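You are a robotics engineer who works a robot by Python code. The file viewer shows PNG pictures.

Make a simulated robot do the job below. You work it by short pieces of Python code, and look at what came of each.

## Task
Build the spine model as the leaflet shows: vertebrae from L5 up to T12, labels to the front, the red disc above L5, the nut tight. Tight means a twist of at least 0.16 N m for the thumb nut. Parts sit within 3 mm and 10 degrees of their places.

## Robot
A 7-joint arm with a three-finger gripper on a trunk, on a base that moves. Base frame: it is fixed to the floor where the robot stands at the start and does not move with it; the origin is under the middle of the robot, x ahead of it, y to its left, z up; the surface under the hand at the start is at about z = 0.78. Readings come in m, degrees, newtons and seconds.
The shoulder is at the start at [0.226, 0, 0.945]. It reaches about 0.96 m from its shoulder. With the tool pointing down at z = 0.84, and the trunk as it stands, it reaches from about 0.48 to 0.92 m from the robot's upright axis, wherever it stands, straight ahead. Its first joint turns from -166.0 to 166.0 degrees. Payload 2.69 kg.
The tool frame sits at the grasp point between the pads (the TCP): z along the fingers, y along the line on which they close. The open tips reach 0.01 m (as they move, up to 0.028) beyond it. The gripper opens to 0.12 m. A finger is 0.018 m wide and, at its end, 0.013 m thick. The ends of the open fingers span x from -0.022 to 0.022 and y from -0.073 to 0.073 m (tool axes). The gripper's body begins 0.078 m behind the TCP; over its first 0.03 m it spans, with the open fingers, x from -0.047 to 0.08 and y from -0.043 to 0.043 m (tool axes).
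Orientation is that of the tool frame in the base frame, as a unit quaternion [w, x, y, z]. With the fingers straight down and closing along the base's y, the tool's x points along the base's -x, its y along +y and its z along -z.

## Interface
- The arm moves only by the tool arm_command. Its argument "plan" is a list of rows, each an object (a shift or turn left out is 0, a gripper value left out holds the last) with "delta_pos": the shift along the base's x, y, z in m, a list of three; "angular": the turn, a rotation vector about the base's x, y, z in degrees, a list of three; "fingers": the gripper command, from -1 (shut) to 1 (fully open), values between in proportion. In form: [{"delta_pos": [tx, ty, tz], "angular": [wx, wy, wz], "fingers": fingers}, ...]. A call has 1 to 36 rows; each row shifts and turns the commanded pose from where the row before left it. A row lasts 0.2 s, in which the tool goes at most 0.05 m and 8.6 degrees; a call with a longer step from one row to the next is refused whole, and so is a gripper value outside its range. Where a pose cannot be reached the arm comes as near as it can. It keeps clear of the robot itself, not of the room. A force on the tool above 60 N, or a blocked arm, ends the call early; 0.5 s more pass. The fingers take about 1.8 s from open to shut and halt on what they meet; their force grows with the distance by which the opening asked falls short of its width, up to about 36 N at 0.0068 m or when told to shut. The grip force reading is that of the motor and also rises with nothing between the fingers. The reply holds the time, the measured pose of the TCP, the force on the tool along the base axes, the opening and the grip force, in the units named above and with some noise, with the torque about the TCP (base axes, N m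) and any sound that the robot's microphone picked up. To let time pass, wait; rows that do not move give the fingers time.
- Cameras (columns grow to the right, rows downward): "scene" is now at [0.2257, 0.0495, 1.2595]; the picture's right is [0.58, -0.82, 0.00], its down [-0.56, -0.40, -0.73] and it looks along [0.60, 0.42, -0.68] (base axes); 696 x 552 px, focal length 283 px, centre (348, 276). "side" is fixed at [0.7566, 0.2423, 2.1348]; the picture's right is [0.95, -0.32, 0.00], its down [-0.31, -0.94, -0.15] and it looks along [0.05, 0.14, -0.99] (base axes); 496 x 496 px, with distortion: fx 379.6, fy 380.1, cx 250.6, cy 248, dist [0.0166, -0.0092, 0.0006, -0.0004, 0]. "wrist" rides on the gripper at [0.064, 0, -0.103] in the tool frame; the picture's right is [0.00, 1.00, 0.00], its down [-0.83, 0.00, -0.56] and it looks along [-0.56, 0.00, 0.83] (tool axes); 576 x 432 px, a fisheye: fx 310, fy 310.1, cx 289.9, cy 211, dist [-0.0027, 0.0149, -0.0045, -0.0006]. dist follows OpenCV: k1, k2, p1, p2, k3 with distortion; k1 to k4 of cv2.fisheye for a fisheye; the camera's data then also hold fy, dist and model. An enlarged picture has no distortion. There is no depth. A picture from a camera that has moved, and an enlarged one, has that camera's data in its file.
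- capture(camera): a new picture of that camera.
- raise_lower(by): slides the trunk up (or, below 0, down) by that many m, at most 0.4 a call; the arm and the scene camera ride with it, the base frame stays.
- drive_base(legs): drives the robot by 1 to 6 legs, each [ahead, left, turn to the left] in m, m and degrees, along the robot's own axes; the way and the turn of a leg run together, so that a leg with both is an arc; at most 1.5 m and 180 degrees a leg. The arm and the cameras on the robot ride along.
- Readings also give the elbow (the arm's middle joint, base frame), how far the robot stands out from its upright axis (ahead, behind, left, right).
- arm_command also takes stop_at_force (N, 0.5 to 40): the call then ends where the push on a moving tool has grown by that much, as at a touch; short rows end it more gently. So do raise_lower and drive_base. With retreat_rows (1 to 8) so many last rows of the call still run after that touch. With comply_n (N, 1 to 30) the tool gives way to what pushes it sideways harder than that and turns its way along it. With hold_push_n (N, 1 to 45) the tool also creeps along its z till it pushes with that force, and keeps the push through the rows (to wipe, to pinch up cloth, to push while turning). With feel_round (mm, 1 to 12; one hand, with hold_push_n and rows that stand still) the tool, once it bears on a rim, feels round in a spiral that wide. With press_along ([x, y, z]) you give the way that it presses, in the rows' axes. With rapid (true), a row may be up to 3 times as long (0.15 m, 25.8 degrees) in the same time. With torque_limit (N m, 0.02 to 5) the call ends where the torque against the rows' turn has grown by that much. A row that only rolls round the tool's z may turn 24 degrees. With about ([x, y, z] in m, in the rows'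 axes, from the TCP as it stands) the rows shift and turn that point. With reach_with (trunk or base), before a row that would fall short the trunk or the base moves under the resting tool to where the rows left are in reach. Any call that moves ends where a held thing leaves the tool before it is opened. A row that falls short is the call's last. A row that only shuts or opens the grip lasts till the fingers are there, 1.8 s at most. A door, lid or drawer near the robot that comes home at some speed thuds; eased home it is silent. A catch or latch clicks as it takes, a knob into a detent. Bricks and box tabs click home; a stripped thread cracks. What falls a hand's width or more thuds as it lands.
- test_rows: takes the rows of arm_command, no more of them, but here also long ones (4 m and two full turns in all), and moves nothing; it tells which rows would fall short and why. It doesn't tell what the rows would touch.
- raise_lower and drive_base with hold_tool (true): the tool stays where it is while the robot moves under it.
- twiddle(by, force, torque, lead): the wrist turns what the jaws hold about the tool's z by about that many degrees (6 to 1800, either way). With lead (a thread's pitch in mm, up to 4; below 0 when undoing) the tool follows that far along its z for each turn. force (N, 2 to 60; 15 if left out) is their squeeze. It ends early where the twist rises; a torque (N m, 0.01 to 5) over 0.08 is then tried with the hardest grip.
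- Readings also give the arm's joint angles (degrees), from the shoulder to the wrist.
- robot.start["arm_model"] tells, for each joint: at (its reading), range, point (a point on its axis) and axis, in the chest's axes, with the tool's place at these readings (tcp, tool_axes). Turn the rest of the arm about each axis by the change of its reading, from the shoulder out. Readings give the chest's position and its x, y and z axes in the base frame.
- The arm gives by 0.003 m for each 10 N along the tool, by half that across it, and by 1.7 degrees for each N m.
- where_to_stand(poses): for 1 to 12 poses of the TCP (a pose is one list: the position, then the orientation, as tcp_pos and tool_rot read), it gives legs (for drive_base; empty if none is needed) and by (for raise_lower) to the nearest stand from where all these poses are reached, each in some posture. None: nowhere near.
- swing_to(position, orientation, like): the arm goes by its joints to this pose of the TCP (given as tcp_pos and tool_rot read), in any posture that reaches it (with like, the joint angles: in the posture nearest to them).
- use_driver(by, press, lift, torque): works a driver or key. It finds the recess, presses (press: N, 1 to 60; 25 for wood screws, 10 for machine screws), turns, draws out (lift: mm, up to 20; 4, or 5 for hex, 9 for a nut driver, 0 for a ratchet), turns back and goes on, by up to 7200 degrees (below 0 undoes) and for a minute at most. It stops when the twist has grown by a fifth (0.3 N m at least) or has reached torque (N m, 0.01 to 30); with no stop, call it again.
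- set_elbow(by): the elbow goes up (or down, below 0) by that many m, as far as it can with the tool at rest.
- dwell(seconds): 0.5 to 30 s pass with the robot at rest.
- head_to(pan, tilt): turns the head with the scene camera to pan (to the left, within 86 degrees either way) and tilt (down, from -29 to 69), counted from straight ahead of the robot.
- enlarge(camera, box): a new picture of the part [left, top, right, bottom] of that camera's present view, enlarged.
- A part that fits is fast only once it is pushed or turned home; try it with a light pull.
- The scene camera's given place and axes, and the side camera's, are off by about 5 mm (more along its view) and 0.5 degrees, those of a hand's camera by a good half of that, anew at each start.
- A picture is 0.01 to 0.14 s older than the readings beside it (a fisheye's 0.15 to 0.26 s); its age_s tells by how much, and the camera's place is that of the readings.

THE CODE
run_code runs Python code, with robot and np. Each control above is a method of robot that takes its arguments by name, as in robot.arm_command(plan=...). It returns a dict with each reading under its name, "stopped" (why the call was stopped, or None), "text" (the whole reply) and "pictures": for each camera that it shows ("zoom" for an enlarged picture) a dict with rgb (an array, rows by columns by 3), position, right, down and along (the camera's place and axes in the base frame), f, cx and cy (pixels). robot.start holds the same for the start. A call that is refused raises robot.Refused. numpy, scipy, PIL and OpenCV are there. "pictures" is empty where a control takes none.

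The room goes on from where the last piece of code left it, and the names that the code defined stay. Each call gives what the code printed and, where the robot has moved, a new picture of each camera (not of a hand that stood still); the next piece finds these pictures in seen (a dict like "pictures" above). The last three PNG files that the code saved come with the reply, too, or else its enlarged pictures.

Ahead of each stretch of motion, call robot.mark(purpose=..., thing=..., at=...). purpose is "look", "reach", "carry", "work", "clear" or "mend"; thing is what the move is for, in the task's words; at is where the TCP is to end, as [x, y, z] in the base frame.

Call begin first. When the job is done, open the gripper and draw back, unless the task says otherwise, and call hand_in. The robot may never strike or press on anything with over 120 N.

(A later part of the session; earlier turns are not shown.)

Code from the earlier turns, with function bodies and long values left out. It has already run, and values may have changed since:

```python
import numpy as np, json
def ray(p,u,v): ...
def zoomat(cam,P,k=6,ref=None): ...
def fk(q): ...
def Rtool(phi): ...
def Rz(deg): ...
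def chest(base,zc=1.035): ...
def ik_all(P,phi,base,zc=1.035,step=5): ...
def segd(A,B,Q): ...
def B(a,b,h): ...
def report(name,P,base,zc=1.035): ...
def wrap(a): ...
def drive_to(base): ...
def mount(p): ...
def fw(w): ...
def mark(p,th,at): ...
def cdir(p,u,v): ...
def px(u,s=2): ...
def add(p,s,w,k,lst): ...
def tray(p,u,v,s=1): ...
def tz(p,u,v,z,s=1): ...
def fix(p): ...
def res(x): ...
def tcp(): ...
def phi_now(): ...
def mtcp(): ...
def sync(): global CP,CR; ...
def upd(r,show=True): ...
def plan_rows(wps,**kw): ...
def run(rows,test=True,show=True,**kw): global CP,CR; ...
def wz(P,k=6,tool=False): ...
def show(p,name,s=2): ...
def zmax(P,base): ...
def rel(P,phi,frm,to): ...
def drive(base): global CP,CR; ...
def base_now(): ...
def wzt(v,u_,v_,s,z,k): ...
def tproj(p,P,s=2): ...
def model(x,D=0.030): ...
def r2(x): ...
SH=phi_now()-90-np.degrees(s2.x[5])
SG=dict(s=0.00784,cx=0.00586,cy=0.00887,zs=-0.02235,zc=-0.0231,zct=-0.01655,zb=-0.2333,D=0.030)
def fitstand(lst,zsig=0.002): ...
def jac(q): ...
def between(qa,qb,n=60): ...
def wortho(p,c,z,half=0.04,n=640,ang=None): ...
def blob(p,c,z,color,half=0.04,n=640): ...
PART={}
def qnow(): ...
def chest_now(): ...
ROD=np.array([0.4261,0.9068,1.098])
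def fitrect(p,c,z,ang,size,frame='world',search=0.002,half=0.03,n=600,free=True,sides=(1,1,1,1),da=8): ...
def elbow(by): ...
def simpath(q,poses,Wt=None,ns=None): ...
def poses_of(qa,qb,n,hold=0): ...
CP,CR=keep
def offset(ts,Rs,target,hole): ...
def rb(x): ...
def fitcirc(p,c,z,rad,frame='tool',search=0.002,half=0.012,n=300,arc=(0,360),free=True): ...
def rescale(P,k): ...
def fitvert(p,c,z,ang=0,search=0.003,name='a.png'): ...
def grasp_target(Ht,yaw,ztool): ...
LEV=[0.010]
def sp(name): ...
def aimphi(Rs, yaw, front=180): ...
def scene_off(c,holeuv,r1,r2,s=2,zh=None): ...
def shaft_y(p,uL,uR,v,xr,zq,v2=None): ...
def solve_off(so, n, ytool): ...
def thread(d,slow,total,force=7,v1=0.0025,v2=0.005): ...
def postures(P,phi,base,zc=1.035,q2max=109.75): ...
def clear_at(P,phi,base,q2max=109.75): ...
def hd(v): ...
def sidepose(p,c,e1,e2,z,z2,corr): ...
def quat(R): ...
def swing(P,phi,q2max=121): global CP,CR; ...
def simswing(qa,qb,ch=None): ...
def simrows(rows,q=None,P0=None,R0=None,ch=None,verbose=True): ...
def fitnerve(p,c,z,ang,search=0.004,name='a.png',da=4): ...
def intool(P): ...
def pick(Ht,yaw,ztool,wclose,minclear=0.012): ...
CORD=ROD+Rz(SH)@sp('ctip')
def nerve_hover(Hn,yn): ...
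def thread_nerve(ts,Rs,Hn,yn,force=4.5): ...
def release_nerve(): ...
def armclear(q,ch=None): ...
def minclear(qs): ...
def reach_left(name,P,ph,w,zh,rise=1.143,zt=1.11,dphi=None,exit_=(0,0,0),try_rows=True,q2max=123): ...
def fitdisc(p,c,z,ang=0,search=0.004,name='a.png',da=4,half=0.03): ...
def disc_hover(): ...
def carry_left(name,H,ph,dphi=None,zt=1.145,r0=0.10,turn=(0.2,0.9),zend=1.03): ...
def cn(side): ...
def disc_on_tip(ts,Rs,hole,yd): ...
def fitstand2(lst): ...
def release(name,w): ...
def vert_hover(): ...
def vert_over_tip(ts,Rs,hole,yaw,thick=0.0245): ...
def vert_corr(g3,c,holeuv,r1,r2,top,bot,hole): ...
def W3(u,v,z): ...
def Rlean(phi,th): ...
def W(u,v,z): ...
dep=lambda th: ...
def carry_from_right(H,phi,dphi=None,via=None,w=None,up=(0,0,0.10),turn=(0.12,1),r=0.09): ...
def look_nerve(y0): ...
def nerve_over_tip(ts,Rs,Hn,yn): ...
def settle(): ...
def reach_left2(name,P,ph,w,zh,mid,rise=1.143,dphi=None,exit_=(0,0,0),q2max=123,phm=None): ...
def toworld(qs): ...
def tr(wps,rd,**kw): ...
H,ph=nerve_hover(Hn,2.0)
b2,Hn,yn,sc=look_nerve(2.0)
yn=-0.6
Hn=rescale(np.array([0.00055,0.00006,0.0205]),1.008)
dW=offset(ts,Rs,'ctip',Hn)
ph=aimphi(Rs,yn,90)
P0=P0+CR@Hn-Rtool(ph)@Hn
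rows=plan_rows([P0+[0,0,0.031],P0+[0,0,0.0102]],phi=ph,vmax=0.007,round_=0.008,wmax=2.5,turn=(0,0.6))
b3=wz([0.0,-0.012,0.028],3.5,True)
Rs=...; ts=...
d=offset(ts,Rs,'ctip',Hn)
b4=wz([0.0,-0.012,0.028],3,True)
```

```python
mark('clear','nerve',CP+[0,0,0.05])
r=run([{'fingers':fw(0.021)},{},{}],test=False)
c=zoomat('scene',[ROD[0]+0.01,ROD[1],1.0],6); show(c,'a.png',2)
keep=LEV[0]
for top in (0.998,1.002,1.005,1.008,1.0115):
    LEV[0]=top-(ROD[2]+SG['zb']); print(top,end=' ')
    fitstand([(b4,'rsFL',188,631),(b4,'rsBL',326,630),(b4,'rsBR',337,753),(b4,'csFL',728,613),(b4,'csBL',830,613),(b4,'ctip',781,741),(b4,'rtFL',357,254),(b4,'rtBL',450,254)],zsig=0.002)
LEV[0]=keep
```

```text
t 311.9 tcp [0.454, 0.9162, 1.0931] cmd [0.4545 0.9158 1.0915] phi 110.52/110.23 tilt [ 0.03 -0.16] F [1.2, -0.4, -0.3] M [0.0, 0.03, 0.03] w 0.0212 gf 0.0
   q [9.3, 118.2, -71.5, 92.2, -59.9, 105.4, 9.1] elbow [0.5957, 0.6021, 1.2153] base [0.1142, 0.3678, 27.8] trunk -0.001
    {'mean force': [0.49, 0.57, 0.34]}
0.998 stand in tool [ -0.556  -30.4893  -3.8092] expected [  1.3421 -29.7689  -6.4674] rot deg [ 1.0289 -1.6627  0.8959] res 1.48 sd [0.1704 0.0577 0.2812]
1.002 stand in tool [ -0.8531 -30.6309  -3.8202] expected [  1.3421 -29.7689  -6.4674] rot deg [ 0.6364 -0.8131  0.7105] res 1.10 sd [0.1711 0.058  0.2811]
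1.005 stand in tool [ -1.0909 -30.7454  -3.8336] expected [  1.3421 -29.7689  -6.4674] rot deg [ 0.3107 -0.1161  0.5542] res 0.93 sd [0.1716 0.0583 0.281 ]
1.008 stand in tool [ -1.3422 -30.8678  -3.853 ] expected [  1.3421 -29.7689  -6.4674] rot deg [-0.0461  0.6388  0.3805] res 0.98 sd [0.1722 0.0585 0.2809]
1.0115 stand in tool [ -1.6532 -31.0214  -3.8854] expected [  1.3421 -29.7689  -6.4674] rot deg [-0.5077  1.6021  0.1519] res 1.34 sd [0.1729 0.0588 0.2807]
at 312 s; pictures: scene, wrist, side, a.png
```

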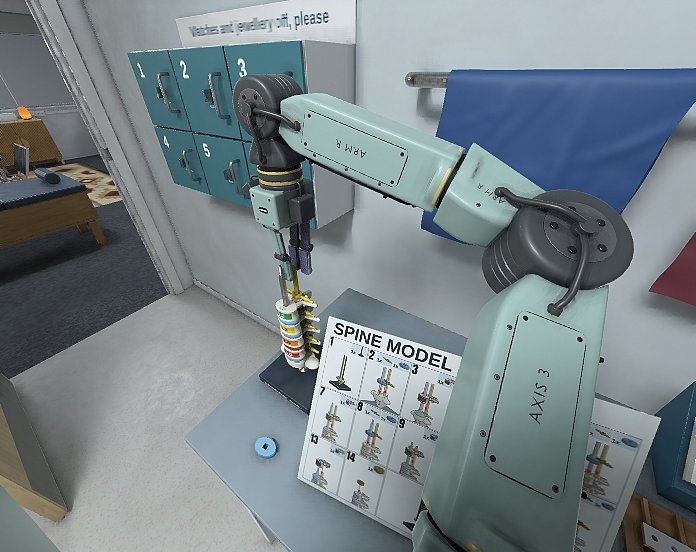

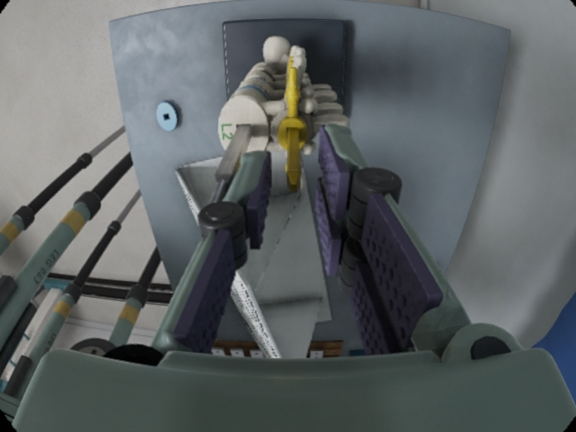

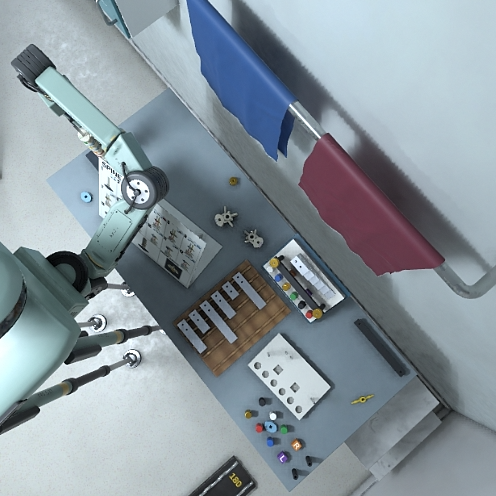

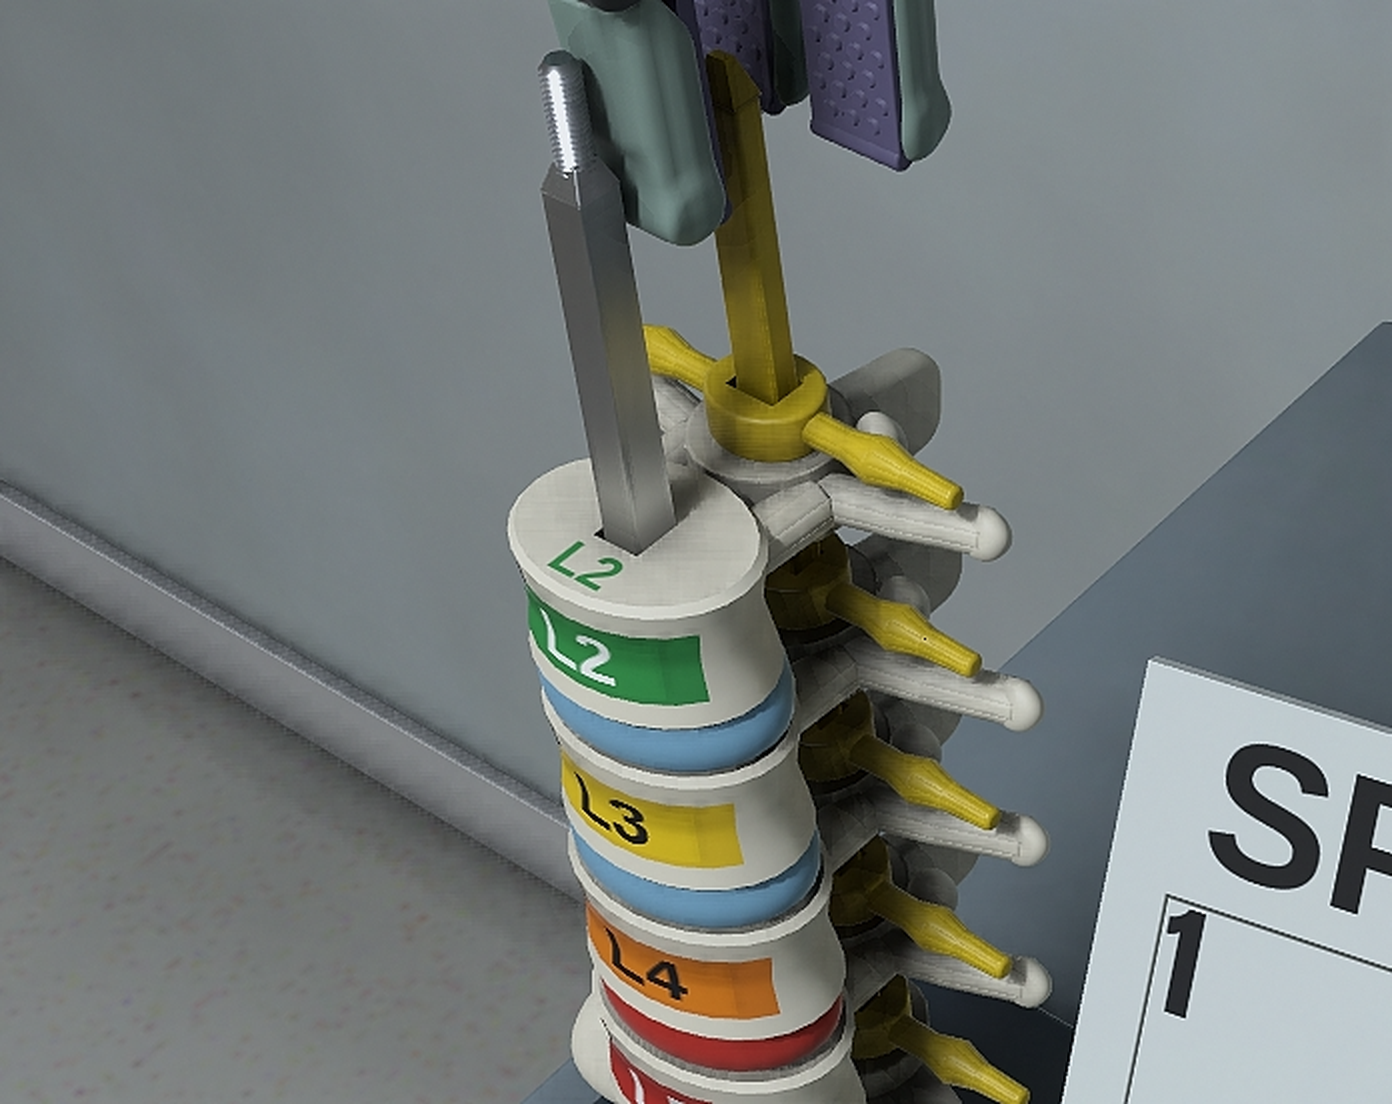

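```python
def zon(c,u,v,XY,s=2):
    o,d_=ray(c,px(u,s),px(v,s)); t=((np.array(XY)-o[:2])@d_[:2])/(d_[:2]@d_[:2]); return o[2]+t*d_[2]
nc=(ROD+Rz(SH)@np.array([-0.004,-0.004,0]))[:2]
print('tip',zon(c,560,57,ROD[:2]),'shoulder',zon(c,577,207,nc),'L2top',zon(c,638,552,nc))
for nm,uv in (('L2',(993,533)),('L3',(1024,703)),('L4',(1030,840)),('L5',(1033,982))):
    print(nm,zon(c,*uv,(ROD+Rz(SH)@np.array([0.035,-0.042,0]))[:2]))
for nm,uv in (('n5',(956,497)),('n4',(974,663)),('n3',(992,817)),('n2',(1004,966))):
    print(nm,zon(c,*uv,(ROD+Rz(SH)@np.array([0.0305,-0.040,0]))[:2]))
P=PART['blueB'][0]
for ph in (27.1,207.1):
  for q2 in (104,108,112):
    q=postures([P[0],P[1],0.81],ph,base_now(),q2max=q2); print(ph,q2,{k:round(float(v),3) for k,v in armclear(q)[0].items()},{k:round(float(v),3) for k,v in armclear(q)[1].items()},np.degrees(q).round(0))
```

```text
tip 1.09770712093575 shoulder 1.0758252224121052 L2top 1.009792965427563
L2 1.0046818509765503
L3 0.9671545515262292
L4 0.9350205744150692
L5 0.8994410035707494
n5 1.0144941682578097
n4 0.9790284450589434
n3 0.9434772901936512
n2 0.9065554559845872
27.1 104 {'up': 0.012, 'el': 0.013, 'fo': 0.008, 'hand': 0.04, 'cam': 0.056, 'fin': 0.037} {'up': 0.295, 'el': 0.269, 'fo': 0.095, 'hand': 0.103, 'cam': 0.067, 'fin': 0.109} [  4. 103. -93. 136. -83.  79. 132.]
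27.1 108 {'up': 0.031, 'el': 0.029, 'fo': 0.02, 'hand': 0.04, 'cam': 0.056, 'fin': 0.037} {'up': 0.295, 'el': 0.268, 'fo': 0.095, 'hand': 0.103, 'cam': 0.067, 'fin': 0.109} [  4. 106. -95. 136. -82.  75. 131.]
27.1 112 {'up': 0.059, 'el': 0.057, 'fo': 0.037, 'hand': 0.04, 'cam': 0.056, 'fin': 0.037} {'up': 0.296, 'el': 0.269, 'fo': 0.097, 'hand': 0.103, 'cam': 0.067, 'fin': 0.109} [  3. 112. -97. 136. -79.  69. 130.]
207.1 104 {'up': 0.012, 'el': 0.013, 'fo': 0.008, 'hand': 0.04, 'cam': 0.126, 'fin': 0.037} {'up': 0.295, 'el': 0.269, 'fo': 0.095, 'hand': 0.103, 'cam': 0.203, 'fin': 0.109} [  4. 103. -93. 136. -83.  79. -48.]
207.1 108 {'up': 0.031, 'el': 0.029, 'fo': 0.02, 'hand': 0.04, 'cam': 0.126, 'fin': 0.037} {'up': 0.295, 'el': 0.268, 'fo': 0.095, 'hand': 0.103, 'cam': 0.203, 'fin': 0.109} [  4. 106. -95. 136. -82.  75. -49.]
207.1 112 {'up': 0.059, 'el': 0.057, 'fo': 0.037, 'hand': 0.04, 'cam': 0.126, 'fin': 0.037} {'up': 0.296, 'el': 0.269, 'fo': 0.097, 'hand': 0.103, 'cam': 0.203, 'fin': 0.109} [  3. 112. -97. 136. -79.  69. -50.]
at 312 s; pictures: none, as the robot has not moved
```

```python
LEV[0]=1.008-(ROD[2]+SG['zb'])
mark('reach','blue disc',[P[0],P[1],0.81])
up=np.array([CP[0],CP[1],1.145])+CR@np.array([0,0.001,0])
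rows=plan_rows([up,[0.35,0.845,1.145],[P[0],P[1],1.08]],phi=27.1,turn=(0.2,1),w=0.060,wwin=(0.4,1),round_=[0.01,0.05],wmax=8.4)
qs=simrows(rows); assert minclear(qs)>0.02
Tp=toworld(qs); dc=np.linalg.norm(Tp[:,:2]-ROD[:2],axis=1); print(np.c_[dc,Tp[:,2]][::2].round(3).T)
run(rows); swing([P[0],P[1],0.858],27.1,123); settle()
print(armclear(qnow())[0])
t=intool(P+[0,0,0.001]); print(t)
p=wz(t,3,True)
Ht,yd,sc=fitdisc(p,t[:2],t[2],0,search=0.005,name='a.png')
```

```text
sim n=15 leaf {'up': 0.092, 'el': 0.103, 'fo': 0.155, 'hand': 0.12, 'cam': 0.161, 'fin': 0.065} rods {'el': 0.288, 'fo': 0.184, 'cam': 0.108} q [ 10. 122. -60. 117. -47.  98. 119.] miss 0.0000
[[0.032 0.032 0.032 0.031 0.02  0.01  0.028 0.05  0.071 0.092 0.111 0.128 0.142 0.151 0.155 0.157]
 [1.095 1.101 1.115 1.134 1.145 1.147 1.147 1.146 1.143 1.137 1.126 1.111 1.098 1.088 1.083 1.081]]
t 315.2 tcp [0.3037, 0.8081, 1.0799] cmd [0.3032 0.8071 1.08  ] phi 27.18/27.10 tilt [-0.17 -0.28] F [0.7, -0.2, 0.1] M [0.02, 0.0, -0.03] w 0.0604 gf 0.0
   q [6.1, 116.2, -57.6, 116.9, -50.9, 103.3, 124.0] elbow [0.5933, 0.6165, 1.2145] base [0.1142, 0.3679, 27.8] trunk -0.001
 swing: leaf 0.038 rods 0.062 max a 0.578 [  6. 122. -92. 135. -67.  66. 124.]
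t 317.3 tcp [0.3029, 0.8087, 0.8607] cmd [0.3032 0.8071 0.858 ] phi 26.96/27.10 tilt [-0.05  0.22] F [-0.5, -0.2, -0.1] M [0.0, -0.01, 0.0] w 0.0604 gf 0.1
   q [5.7, 105.1, -85.3, 135.3, -76.2, 82.5, 130.3] elbow [0.62, 0.6385, 1.1329] base [0.1142, 0.3678, 27.8] trunk -0.001
{'up': np.float64(0.024344430760573348), 'el': np.float64(0.026837053782626744), 'fo': np.float64(0.041570424886310256), 'hand': np.float64(0.05236442558200876), 'cam': np.float64(0.057222734640238894), 'fin': np.float64(0.03800952998306227)}
[0.    0.    0.068]
disc hole [ 3.2     2.0001 68.    ] yaw -0.00 scale 0.9674
at 318 s; pictures: scene, wrist, side, a.png
```

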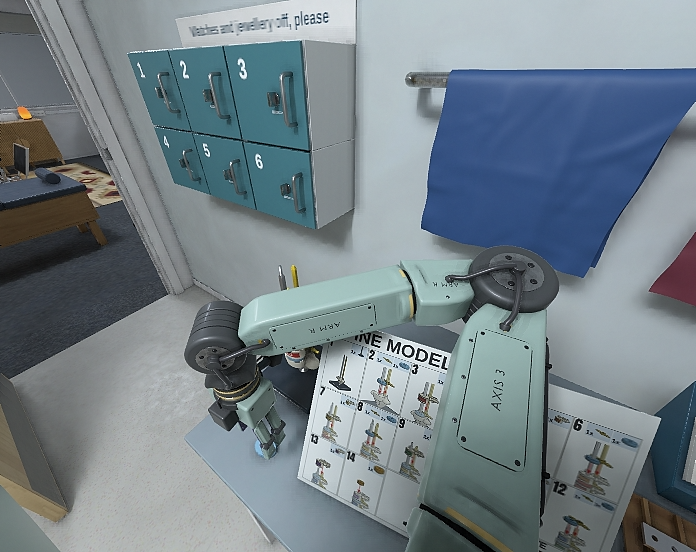

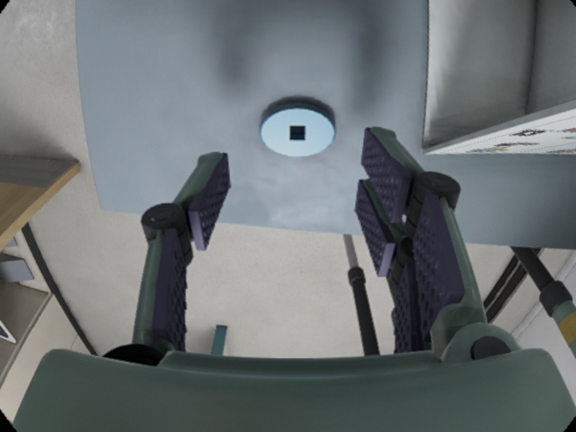

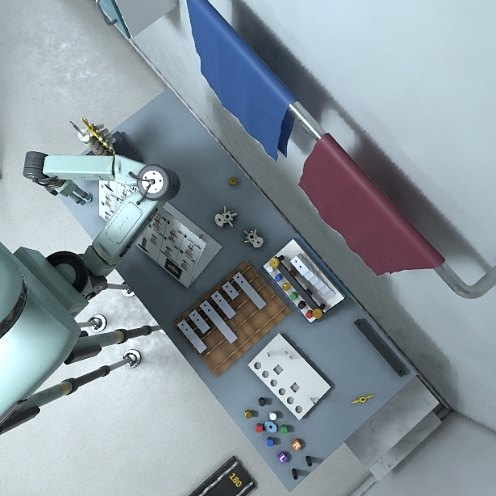

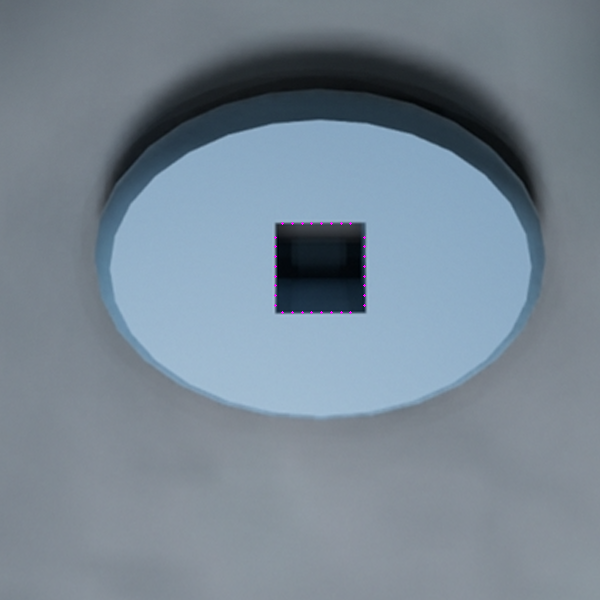

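```python
elbow(0.075); settle()
print(armclear(qnow())[0])
t=intool(P+[0,0,0.001]); p=wz(t,3,True)
Ht,yd,sc=fitdisc(p,t[:2],t[2],0,search=0.005,name='a.png')
```

```text
t 318.9 tcp [0.303, 0.8069, 0.8615] cmd [0.3032 0.8071 0.858 ] phi 26.96/27.10 tilt [-0.03  0.11] F [0.2, -0.1, -0.7] M [-0.01, 0.0, 0.05] w 0.0604 gf 0.0
   q [6.2, 118.7, -90.6, 135.3, -69.5, 69.6, 126.1] elbow [0.5938, 0.6259, 1.212] base [0.1142, 0.3679, 27.8] trunk -0.001
{'up': np.float64(0.09433928923447082), 'el': np.float64(0.0970002071269308), 'fo': np.float64(0.0822081226975818), 'hand': np.float64(0.05390193749868361), 'cam': np.float64(0.0579642199138067), 'fin': np.float64(0.03830171114307951)}
disc hole [ 3.7486  1.9516 68.    ] yaw -0.03 scale 0.9566
at 319 s; pictures: scene, wrist, side, a.png
```

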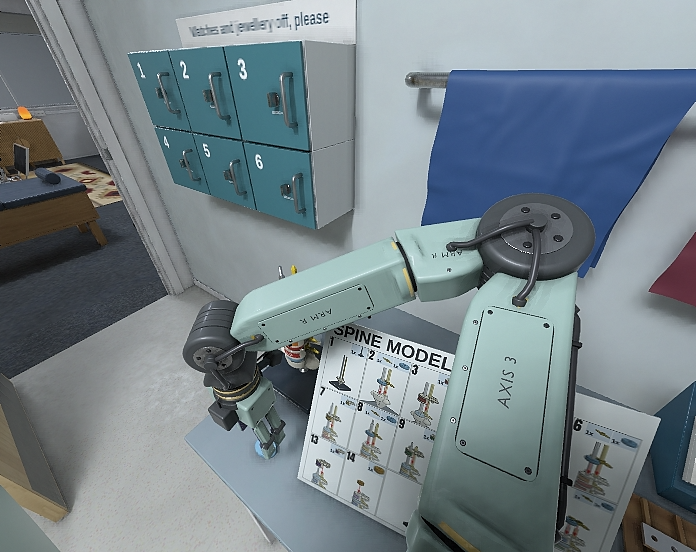

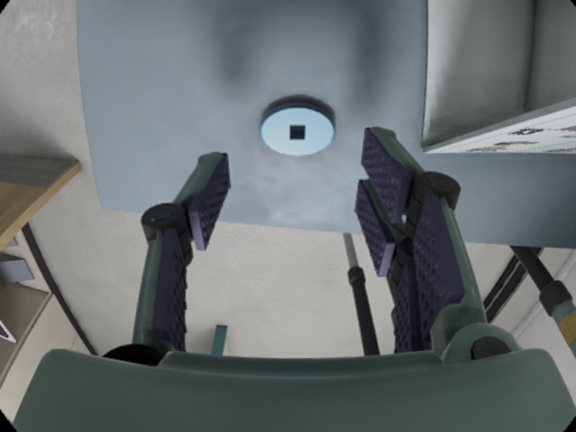

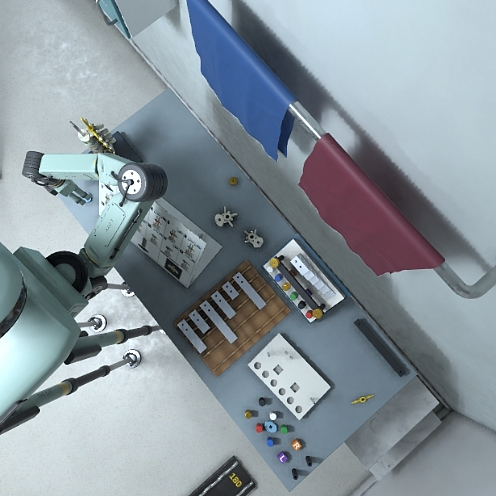

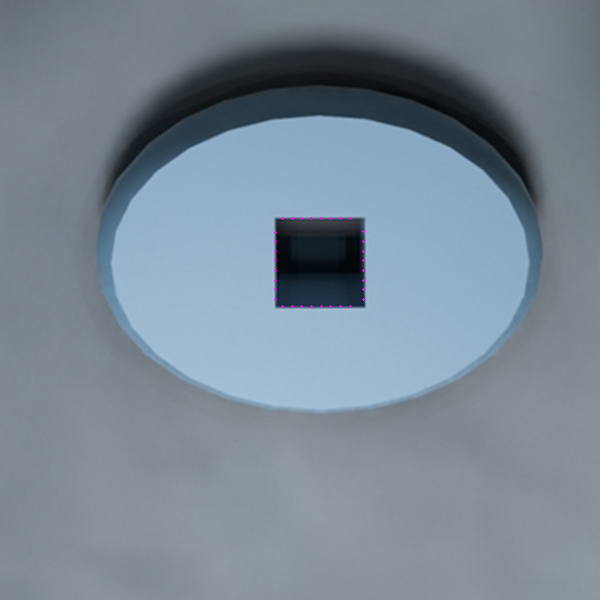

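```python
Ht2=rescale(Ht,1.025); print(Ht2*1000)
r=pick(Ht2,yd,0.0205,0.041)
e1=wz([0.0,0,0.02],3,True); hole,yd,sc=fitdisc(e1,[0,0],0.020,0,search=0.003,name='b.png')
```

```text
[ 2.2633  2.056  72.2675]
 sim n=9 leaf {'up': 0.028, 'el': 0.025, 'fo': 0.017, 'hand': 0.037, 'cam': 0.053, 'fin': 0.035} rods {'el': 0.273, 'fo': 0.096, 'cam': 0.065} q [  5. 106. -95. 136. -83.  75. 131.] miss 0.0000
t 322.2 tcp [0.3081, 0.8058, 0.8092] cmd [0.307  0.8067 0.8062] phi 27.07/27.13 tilt [-0.03  0.11] F [-0.3, 1.4, 4.2] M [-0.03, 0.01, 0.02] w 0.0462 gf 21.2
   q [4.5, 108.3, -96.3, 136.4, -81.7, 72.6, 130.6] elbow [0.6134, 0.6426, 1.1492] base [0.1142, 0.3678, 27.8] trunk -0.001
    {'mean force': [-0.04, 0.07, 0.23]}
disc hole [-0.85  0.35 20.  ] yaw 0.00 scale 0.9783
at 322 s; pictures: scene, wrist, side, b.png
```

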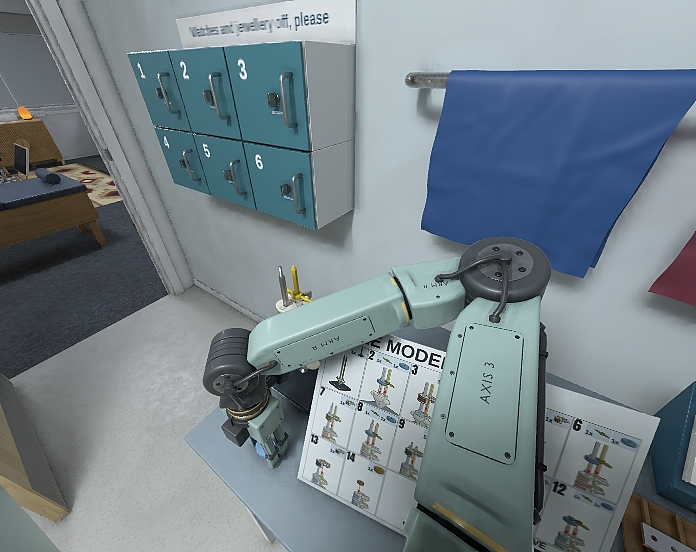

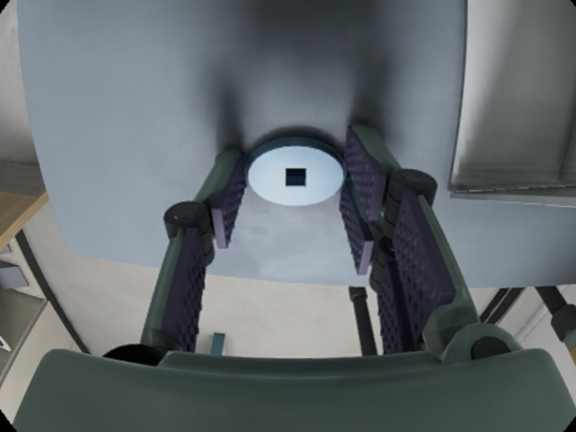

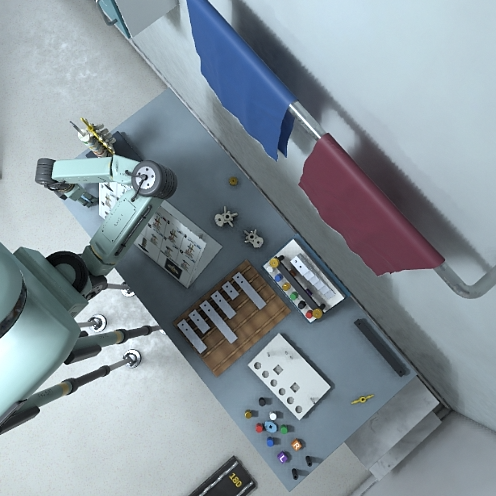

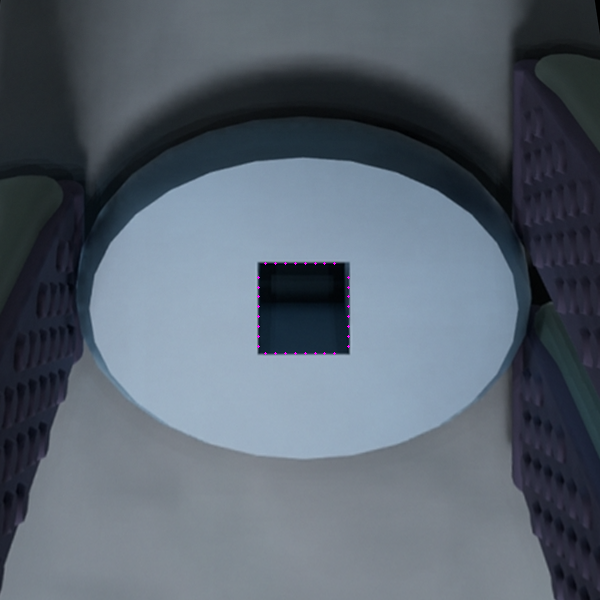

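```python
CP=CP+np.array([0,0,0.003])
H=disc_hover()
mark('carry','blue disc',[ROD[0],ROD[1],1.04])
v=CP-H; v[2]=0; v/=np.linalg.norm(v)
rows=plan_rows([[CP[0],CP[1],1.148],H+v*0.03+[0,0,0.003],H],phi=SH,turn=(0.15,0.92),round_=[0.06,0.02],wmax=8.4)+[{},{}]
qs=simrows(rows); assert minclear(qs)>0.01
Tp=toworld(qs); dc=np.linalg.norm(Tp[:,:2]-ROD[:2],axis=1); assert Tp[dc<0.07,2].min()>1.136
run(rows)
e1=wz([0.0,0,0.02],3,True); hole,yd,sc=fitdisc(e1,[0,0],0.020,0,search=0.003,name='b.png')
e2=wz([0.018,0,0.06],3,True); show(e2,'a.png')
```

```text
sim n=17 leaf {'up': 0.041, 'el': 0.038, 'fo': 0.026, 'hand': 0.036, 'cam': 0.051, 'fin': 0.034} rods {'el': 0.27, 'fo': 0.097, 'cam': 0.065} q [  5. 118. -64.  91. -59. 112. 106.] miss 0.0000
t 325.6 tcp [0.4144, 0.9021, 1.141] cmd [0.4149 0.9025 1.141 ] phi 21.20/20.96 tilt [0. 0.] F [-0.4, 0.0, -0.4] M [-0.01, 0.01, -0.04] w 0.0462 gf 20.5
   q [5.1, 118.4, -64.1, 90.8, -58.7, 112.2, 105.2] elbow [0.5852, 0.6213, 1.2222] base [0.1142, 0.3678, 27.8] trunk -0.001
    {'mean force': [0.05, 0.12, -0.14]}
disc hole [-0.85  0.35 20.  ] yaw -0.00 scale 1.0000
at 326 s; pictures: scene, wrist, side, b.png, a.png
```

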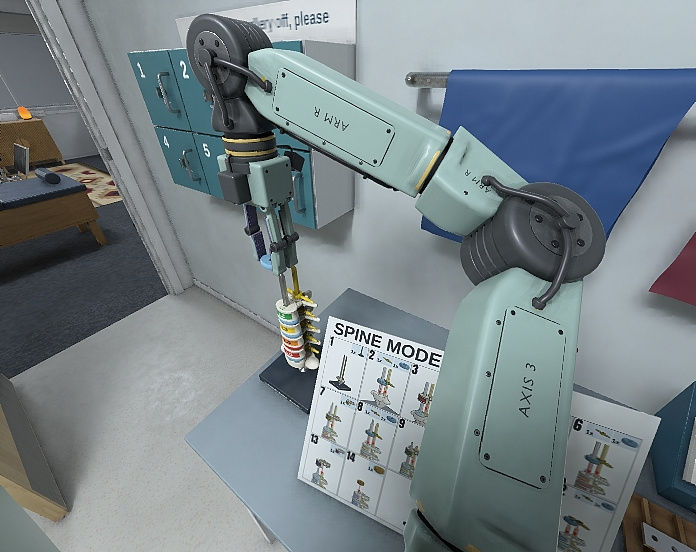

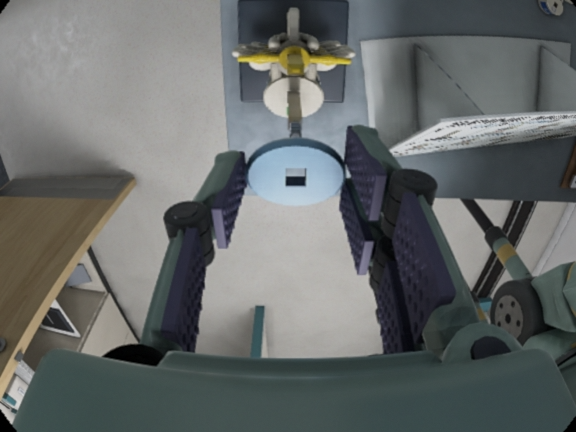

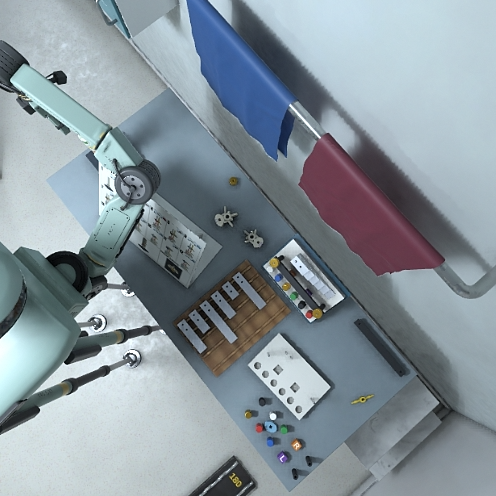

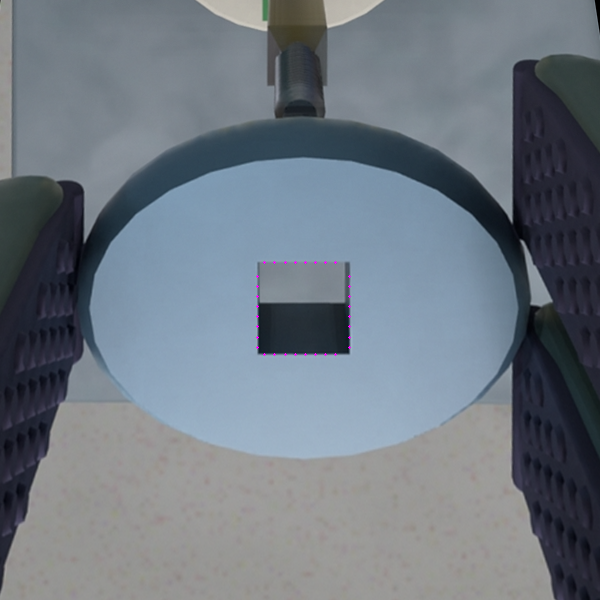

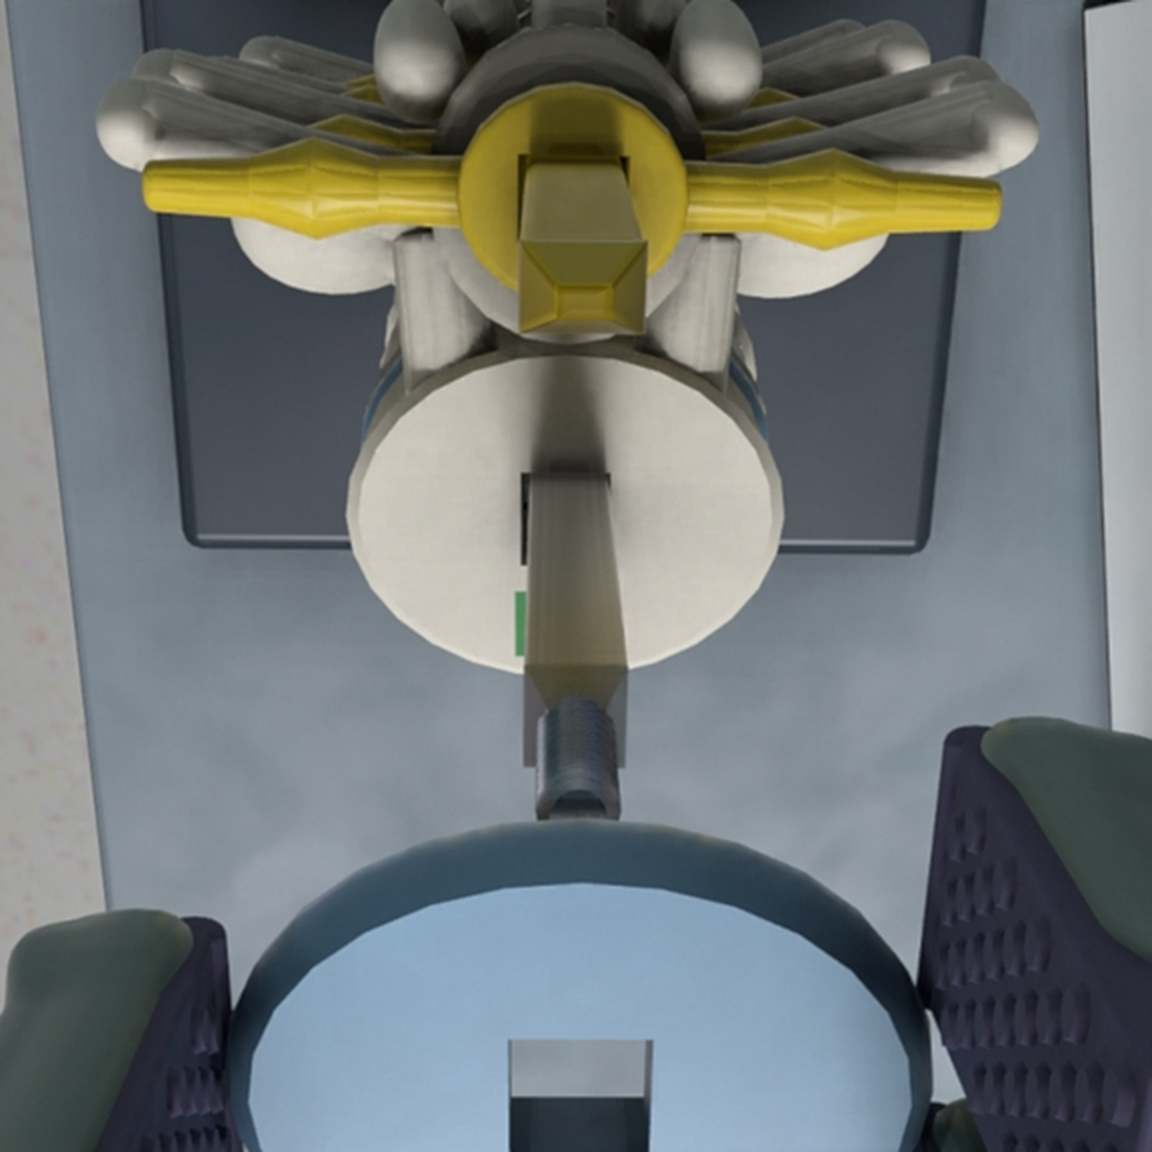

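```python
hole=rescale(hole,430/427); print(hole*1000)
ts,Rs=fitstand([(e2,'csBL',521,240),(e2,'csBR',647,242),(e2,'csFL',519,331),(e2,'csFR',644,333),(e2,'rsBL',525,665),(e2,'rsBR',627,667),(e2,'rsFL',524,766),(e2,'rsFR',625,768),(e2,'ctip',584,304),(e2,'rtBL',530,476),(e2,'rtBR',606,476)],zsig=0.001)
dW=offset(ts,Rs,'tip',hole); print(dW*1000, aimphi(Rs,yd,0))
assert np.linalg.norm(dW[:2]-(ROD-CP-CR@hole)[:2])<0.004
e3=disc_on_tip(ts,Rs,hole,yd)
```

```text
[-1.2997  0.3681 20.8621]
stand in tool [10.5492  0.4643 41.7438] expected [12.  0. 43.] rot deg [ 0.0242 -0.0738  0.2295] res 0.62 sd [0.084  0.0789 0.3585]
[ 11.1109   4.1945 -20.8665] 20.729681117163693
[ 11.1109   4.1945 -20.8665] 20.729681117163693
t 327.8 tcp [0.4272, 0.9075, 1.1194] cmd [0.426  0.9067 1.1191] phi 20.73/20.73 tilt [0. 0.] F [-0.5, 0.5, 0.5] M [-0.01, 0.01, 0.01] w 0.0462 gf 20.3
   q [6.2, 116.6, -65.7, 92.4, -60.4, 110.4, 104.6] elbow [0.5911, 0.6182, 1.2138] base [0.1142, 0.3678, 27.8] trunk -0.001
at 328 s; pictures: scene, wrist, side, a.png
```

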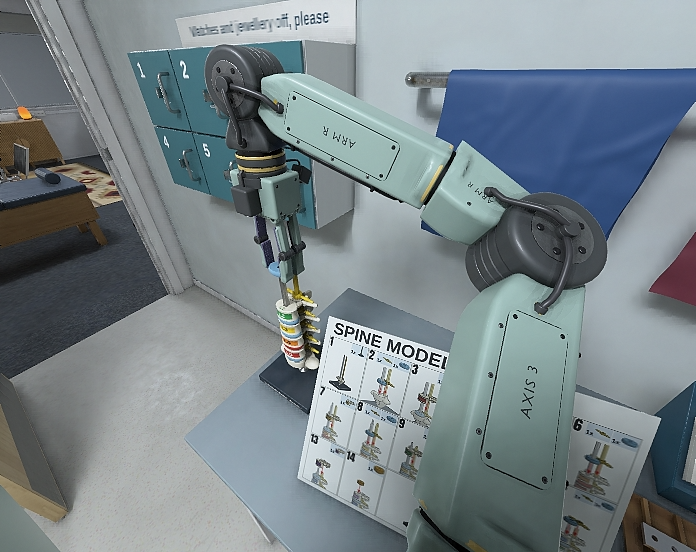

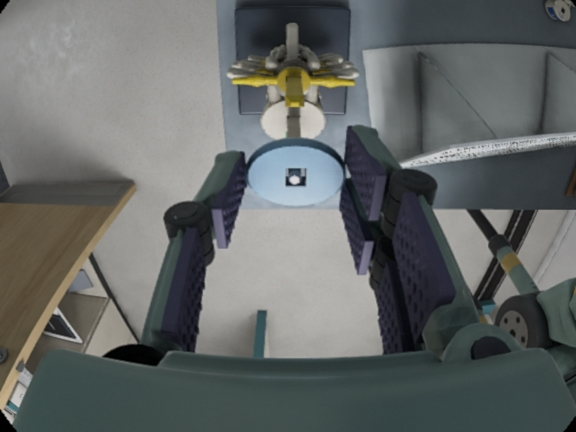

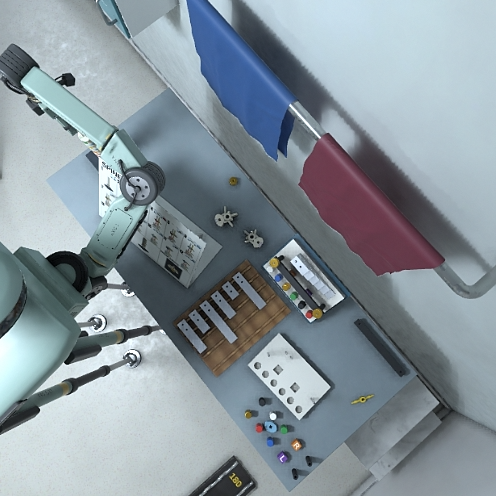

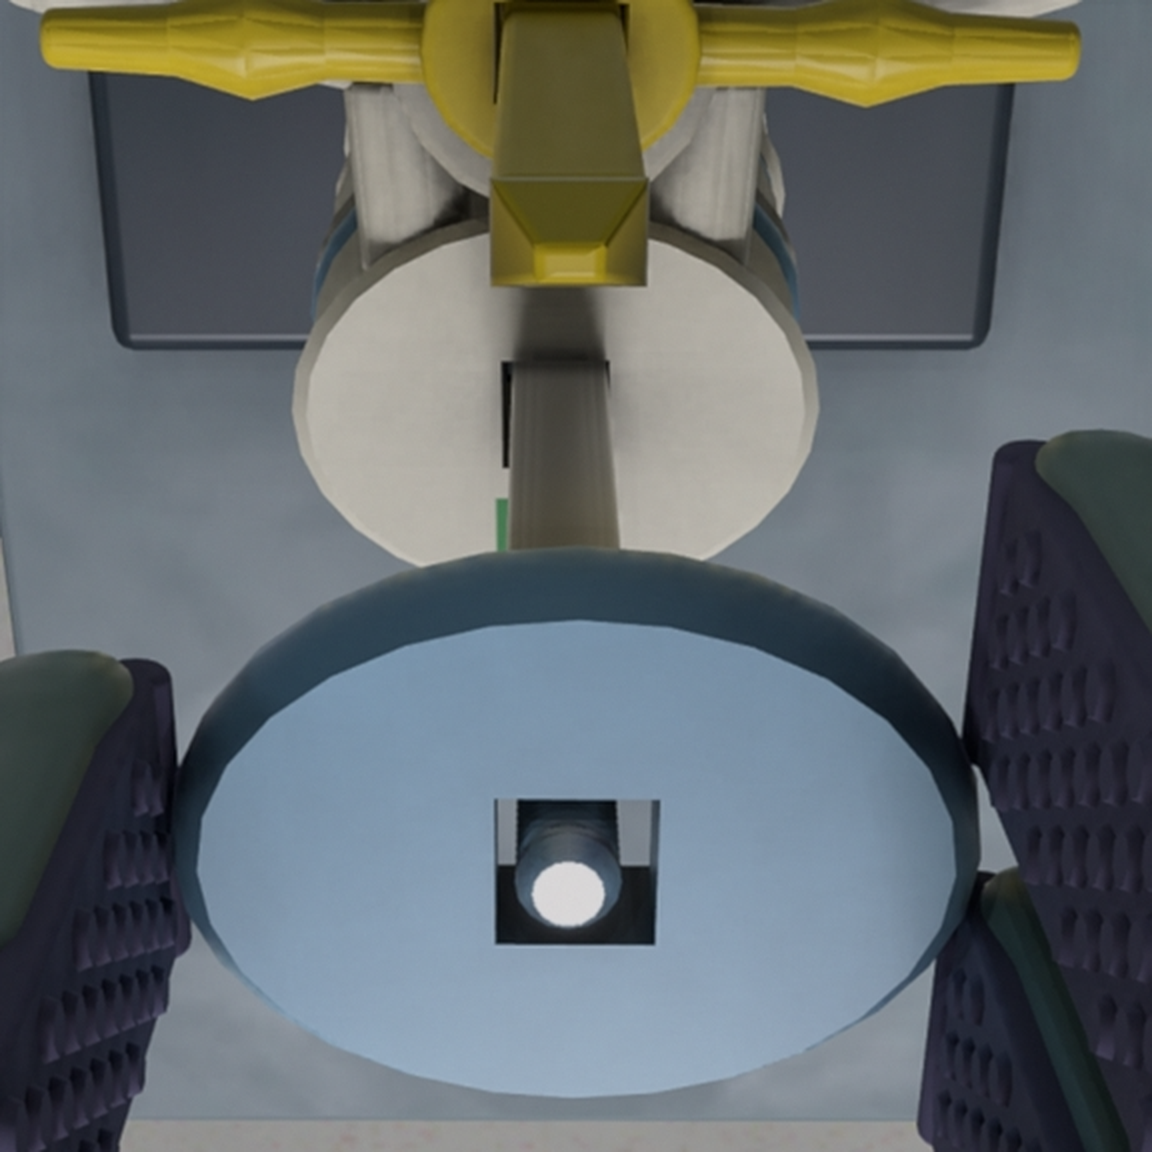

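```python
ts,Rs=fitstand([(e3,'csBL',491,179),(e3,'csBR',649,179),(e3,'csFL',492,286),(e3,'csFR',647,286),(e3,'tip',568,894),(e3,'ctip',570,265),(e3,'rtBL',512,364),(e3,'rtBR',604,364)],zsig=0.001)
d=offset(ts,Rs,'tip',hole); print(d*1000,CR.T@d*1000)
assert np.linalg.norm(d[:2])<0.0025
tot=ts[2]+(1.098-1.008)-(hole[2]+0.0105)-0.003; print(tot)
r=thread(d[:2],0.018,tot,force=7)
if not r['stopped'] and np.linalg.norm(r['wrist_force'])<5:
    r=release('blue disc',0.054)
c=zoomat('scene',[ROD[0]+0.01,ROD[1],1.0],6); show(c,'a.png',1.5)
```

```text
stand in tool [-1.9262 -0.0316 19.6427] expected [ 0.1237 -0.0579 21.1335] rot deg [-0.0326 -0.1541  0.0381] res 0.57 sd [0.1022 0.0784 0.3196]
[-0.7303  0.1498  1.2179] [-0.63   -0.3986 -1.2179]
0.07528062502200963
 sim n=20 leaf {'up': 0.065, 'el': 0.072, 'fo': 0.127, 'hand': 0.081, 'cam': 0.152, 'fin': 0.058} rods {'el': 0.275, 'fo': 0.137, 'cam': 0.05} q [  9. 112. -71. 102. -64. 102. 107.] miss 0.0000
t 332.2 tcp [0.4251, 0.9087, 1.0437] cmd [0.4253 0.9069 1.0439] phi 20.73/20.73 tilt [0.11 0.02] F [2.0, -0.3, 0.9] M [-0.01, -0.02, 0.02] w 0.0462 gf 20.1
   q [8.5, 111.6, -70.4, 101.7, -64.4, 103.4, 107.1] elbow [0.6146, 0.6152, 1.1822] base [0.1142, 0.3678, 27.8] trunk -0.001
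t 333.2 tcp [0.4246, 0.9087, 1.0433] cmd [0.4253 0.9069 1.0439] phi 20.73/20.73 tilt [0.11 0.02] F [-0.4, -0.2, 0.8] M [-0.03, -0.01, -0.04] w 0.0534 gf 0.1
   q [8.5, 111.6, -70.4, 101.8, -64.4, 103.3, 107.2] elbow [0.6146, 0.6152, 1.1822] base [0.1142, 0.3678, 27.8] trunk -0.001
    {'mean force': [0.71, 0.11, 0.19]}
at 333 s; pictures: scene, wrist, side, a.png
```

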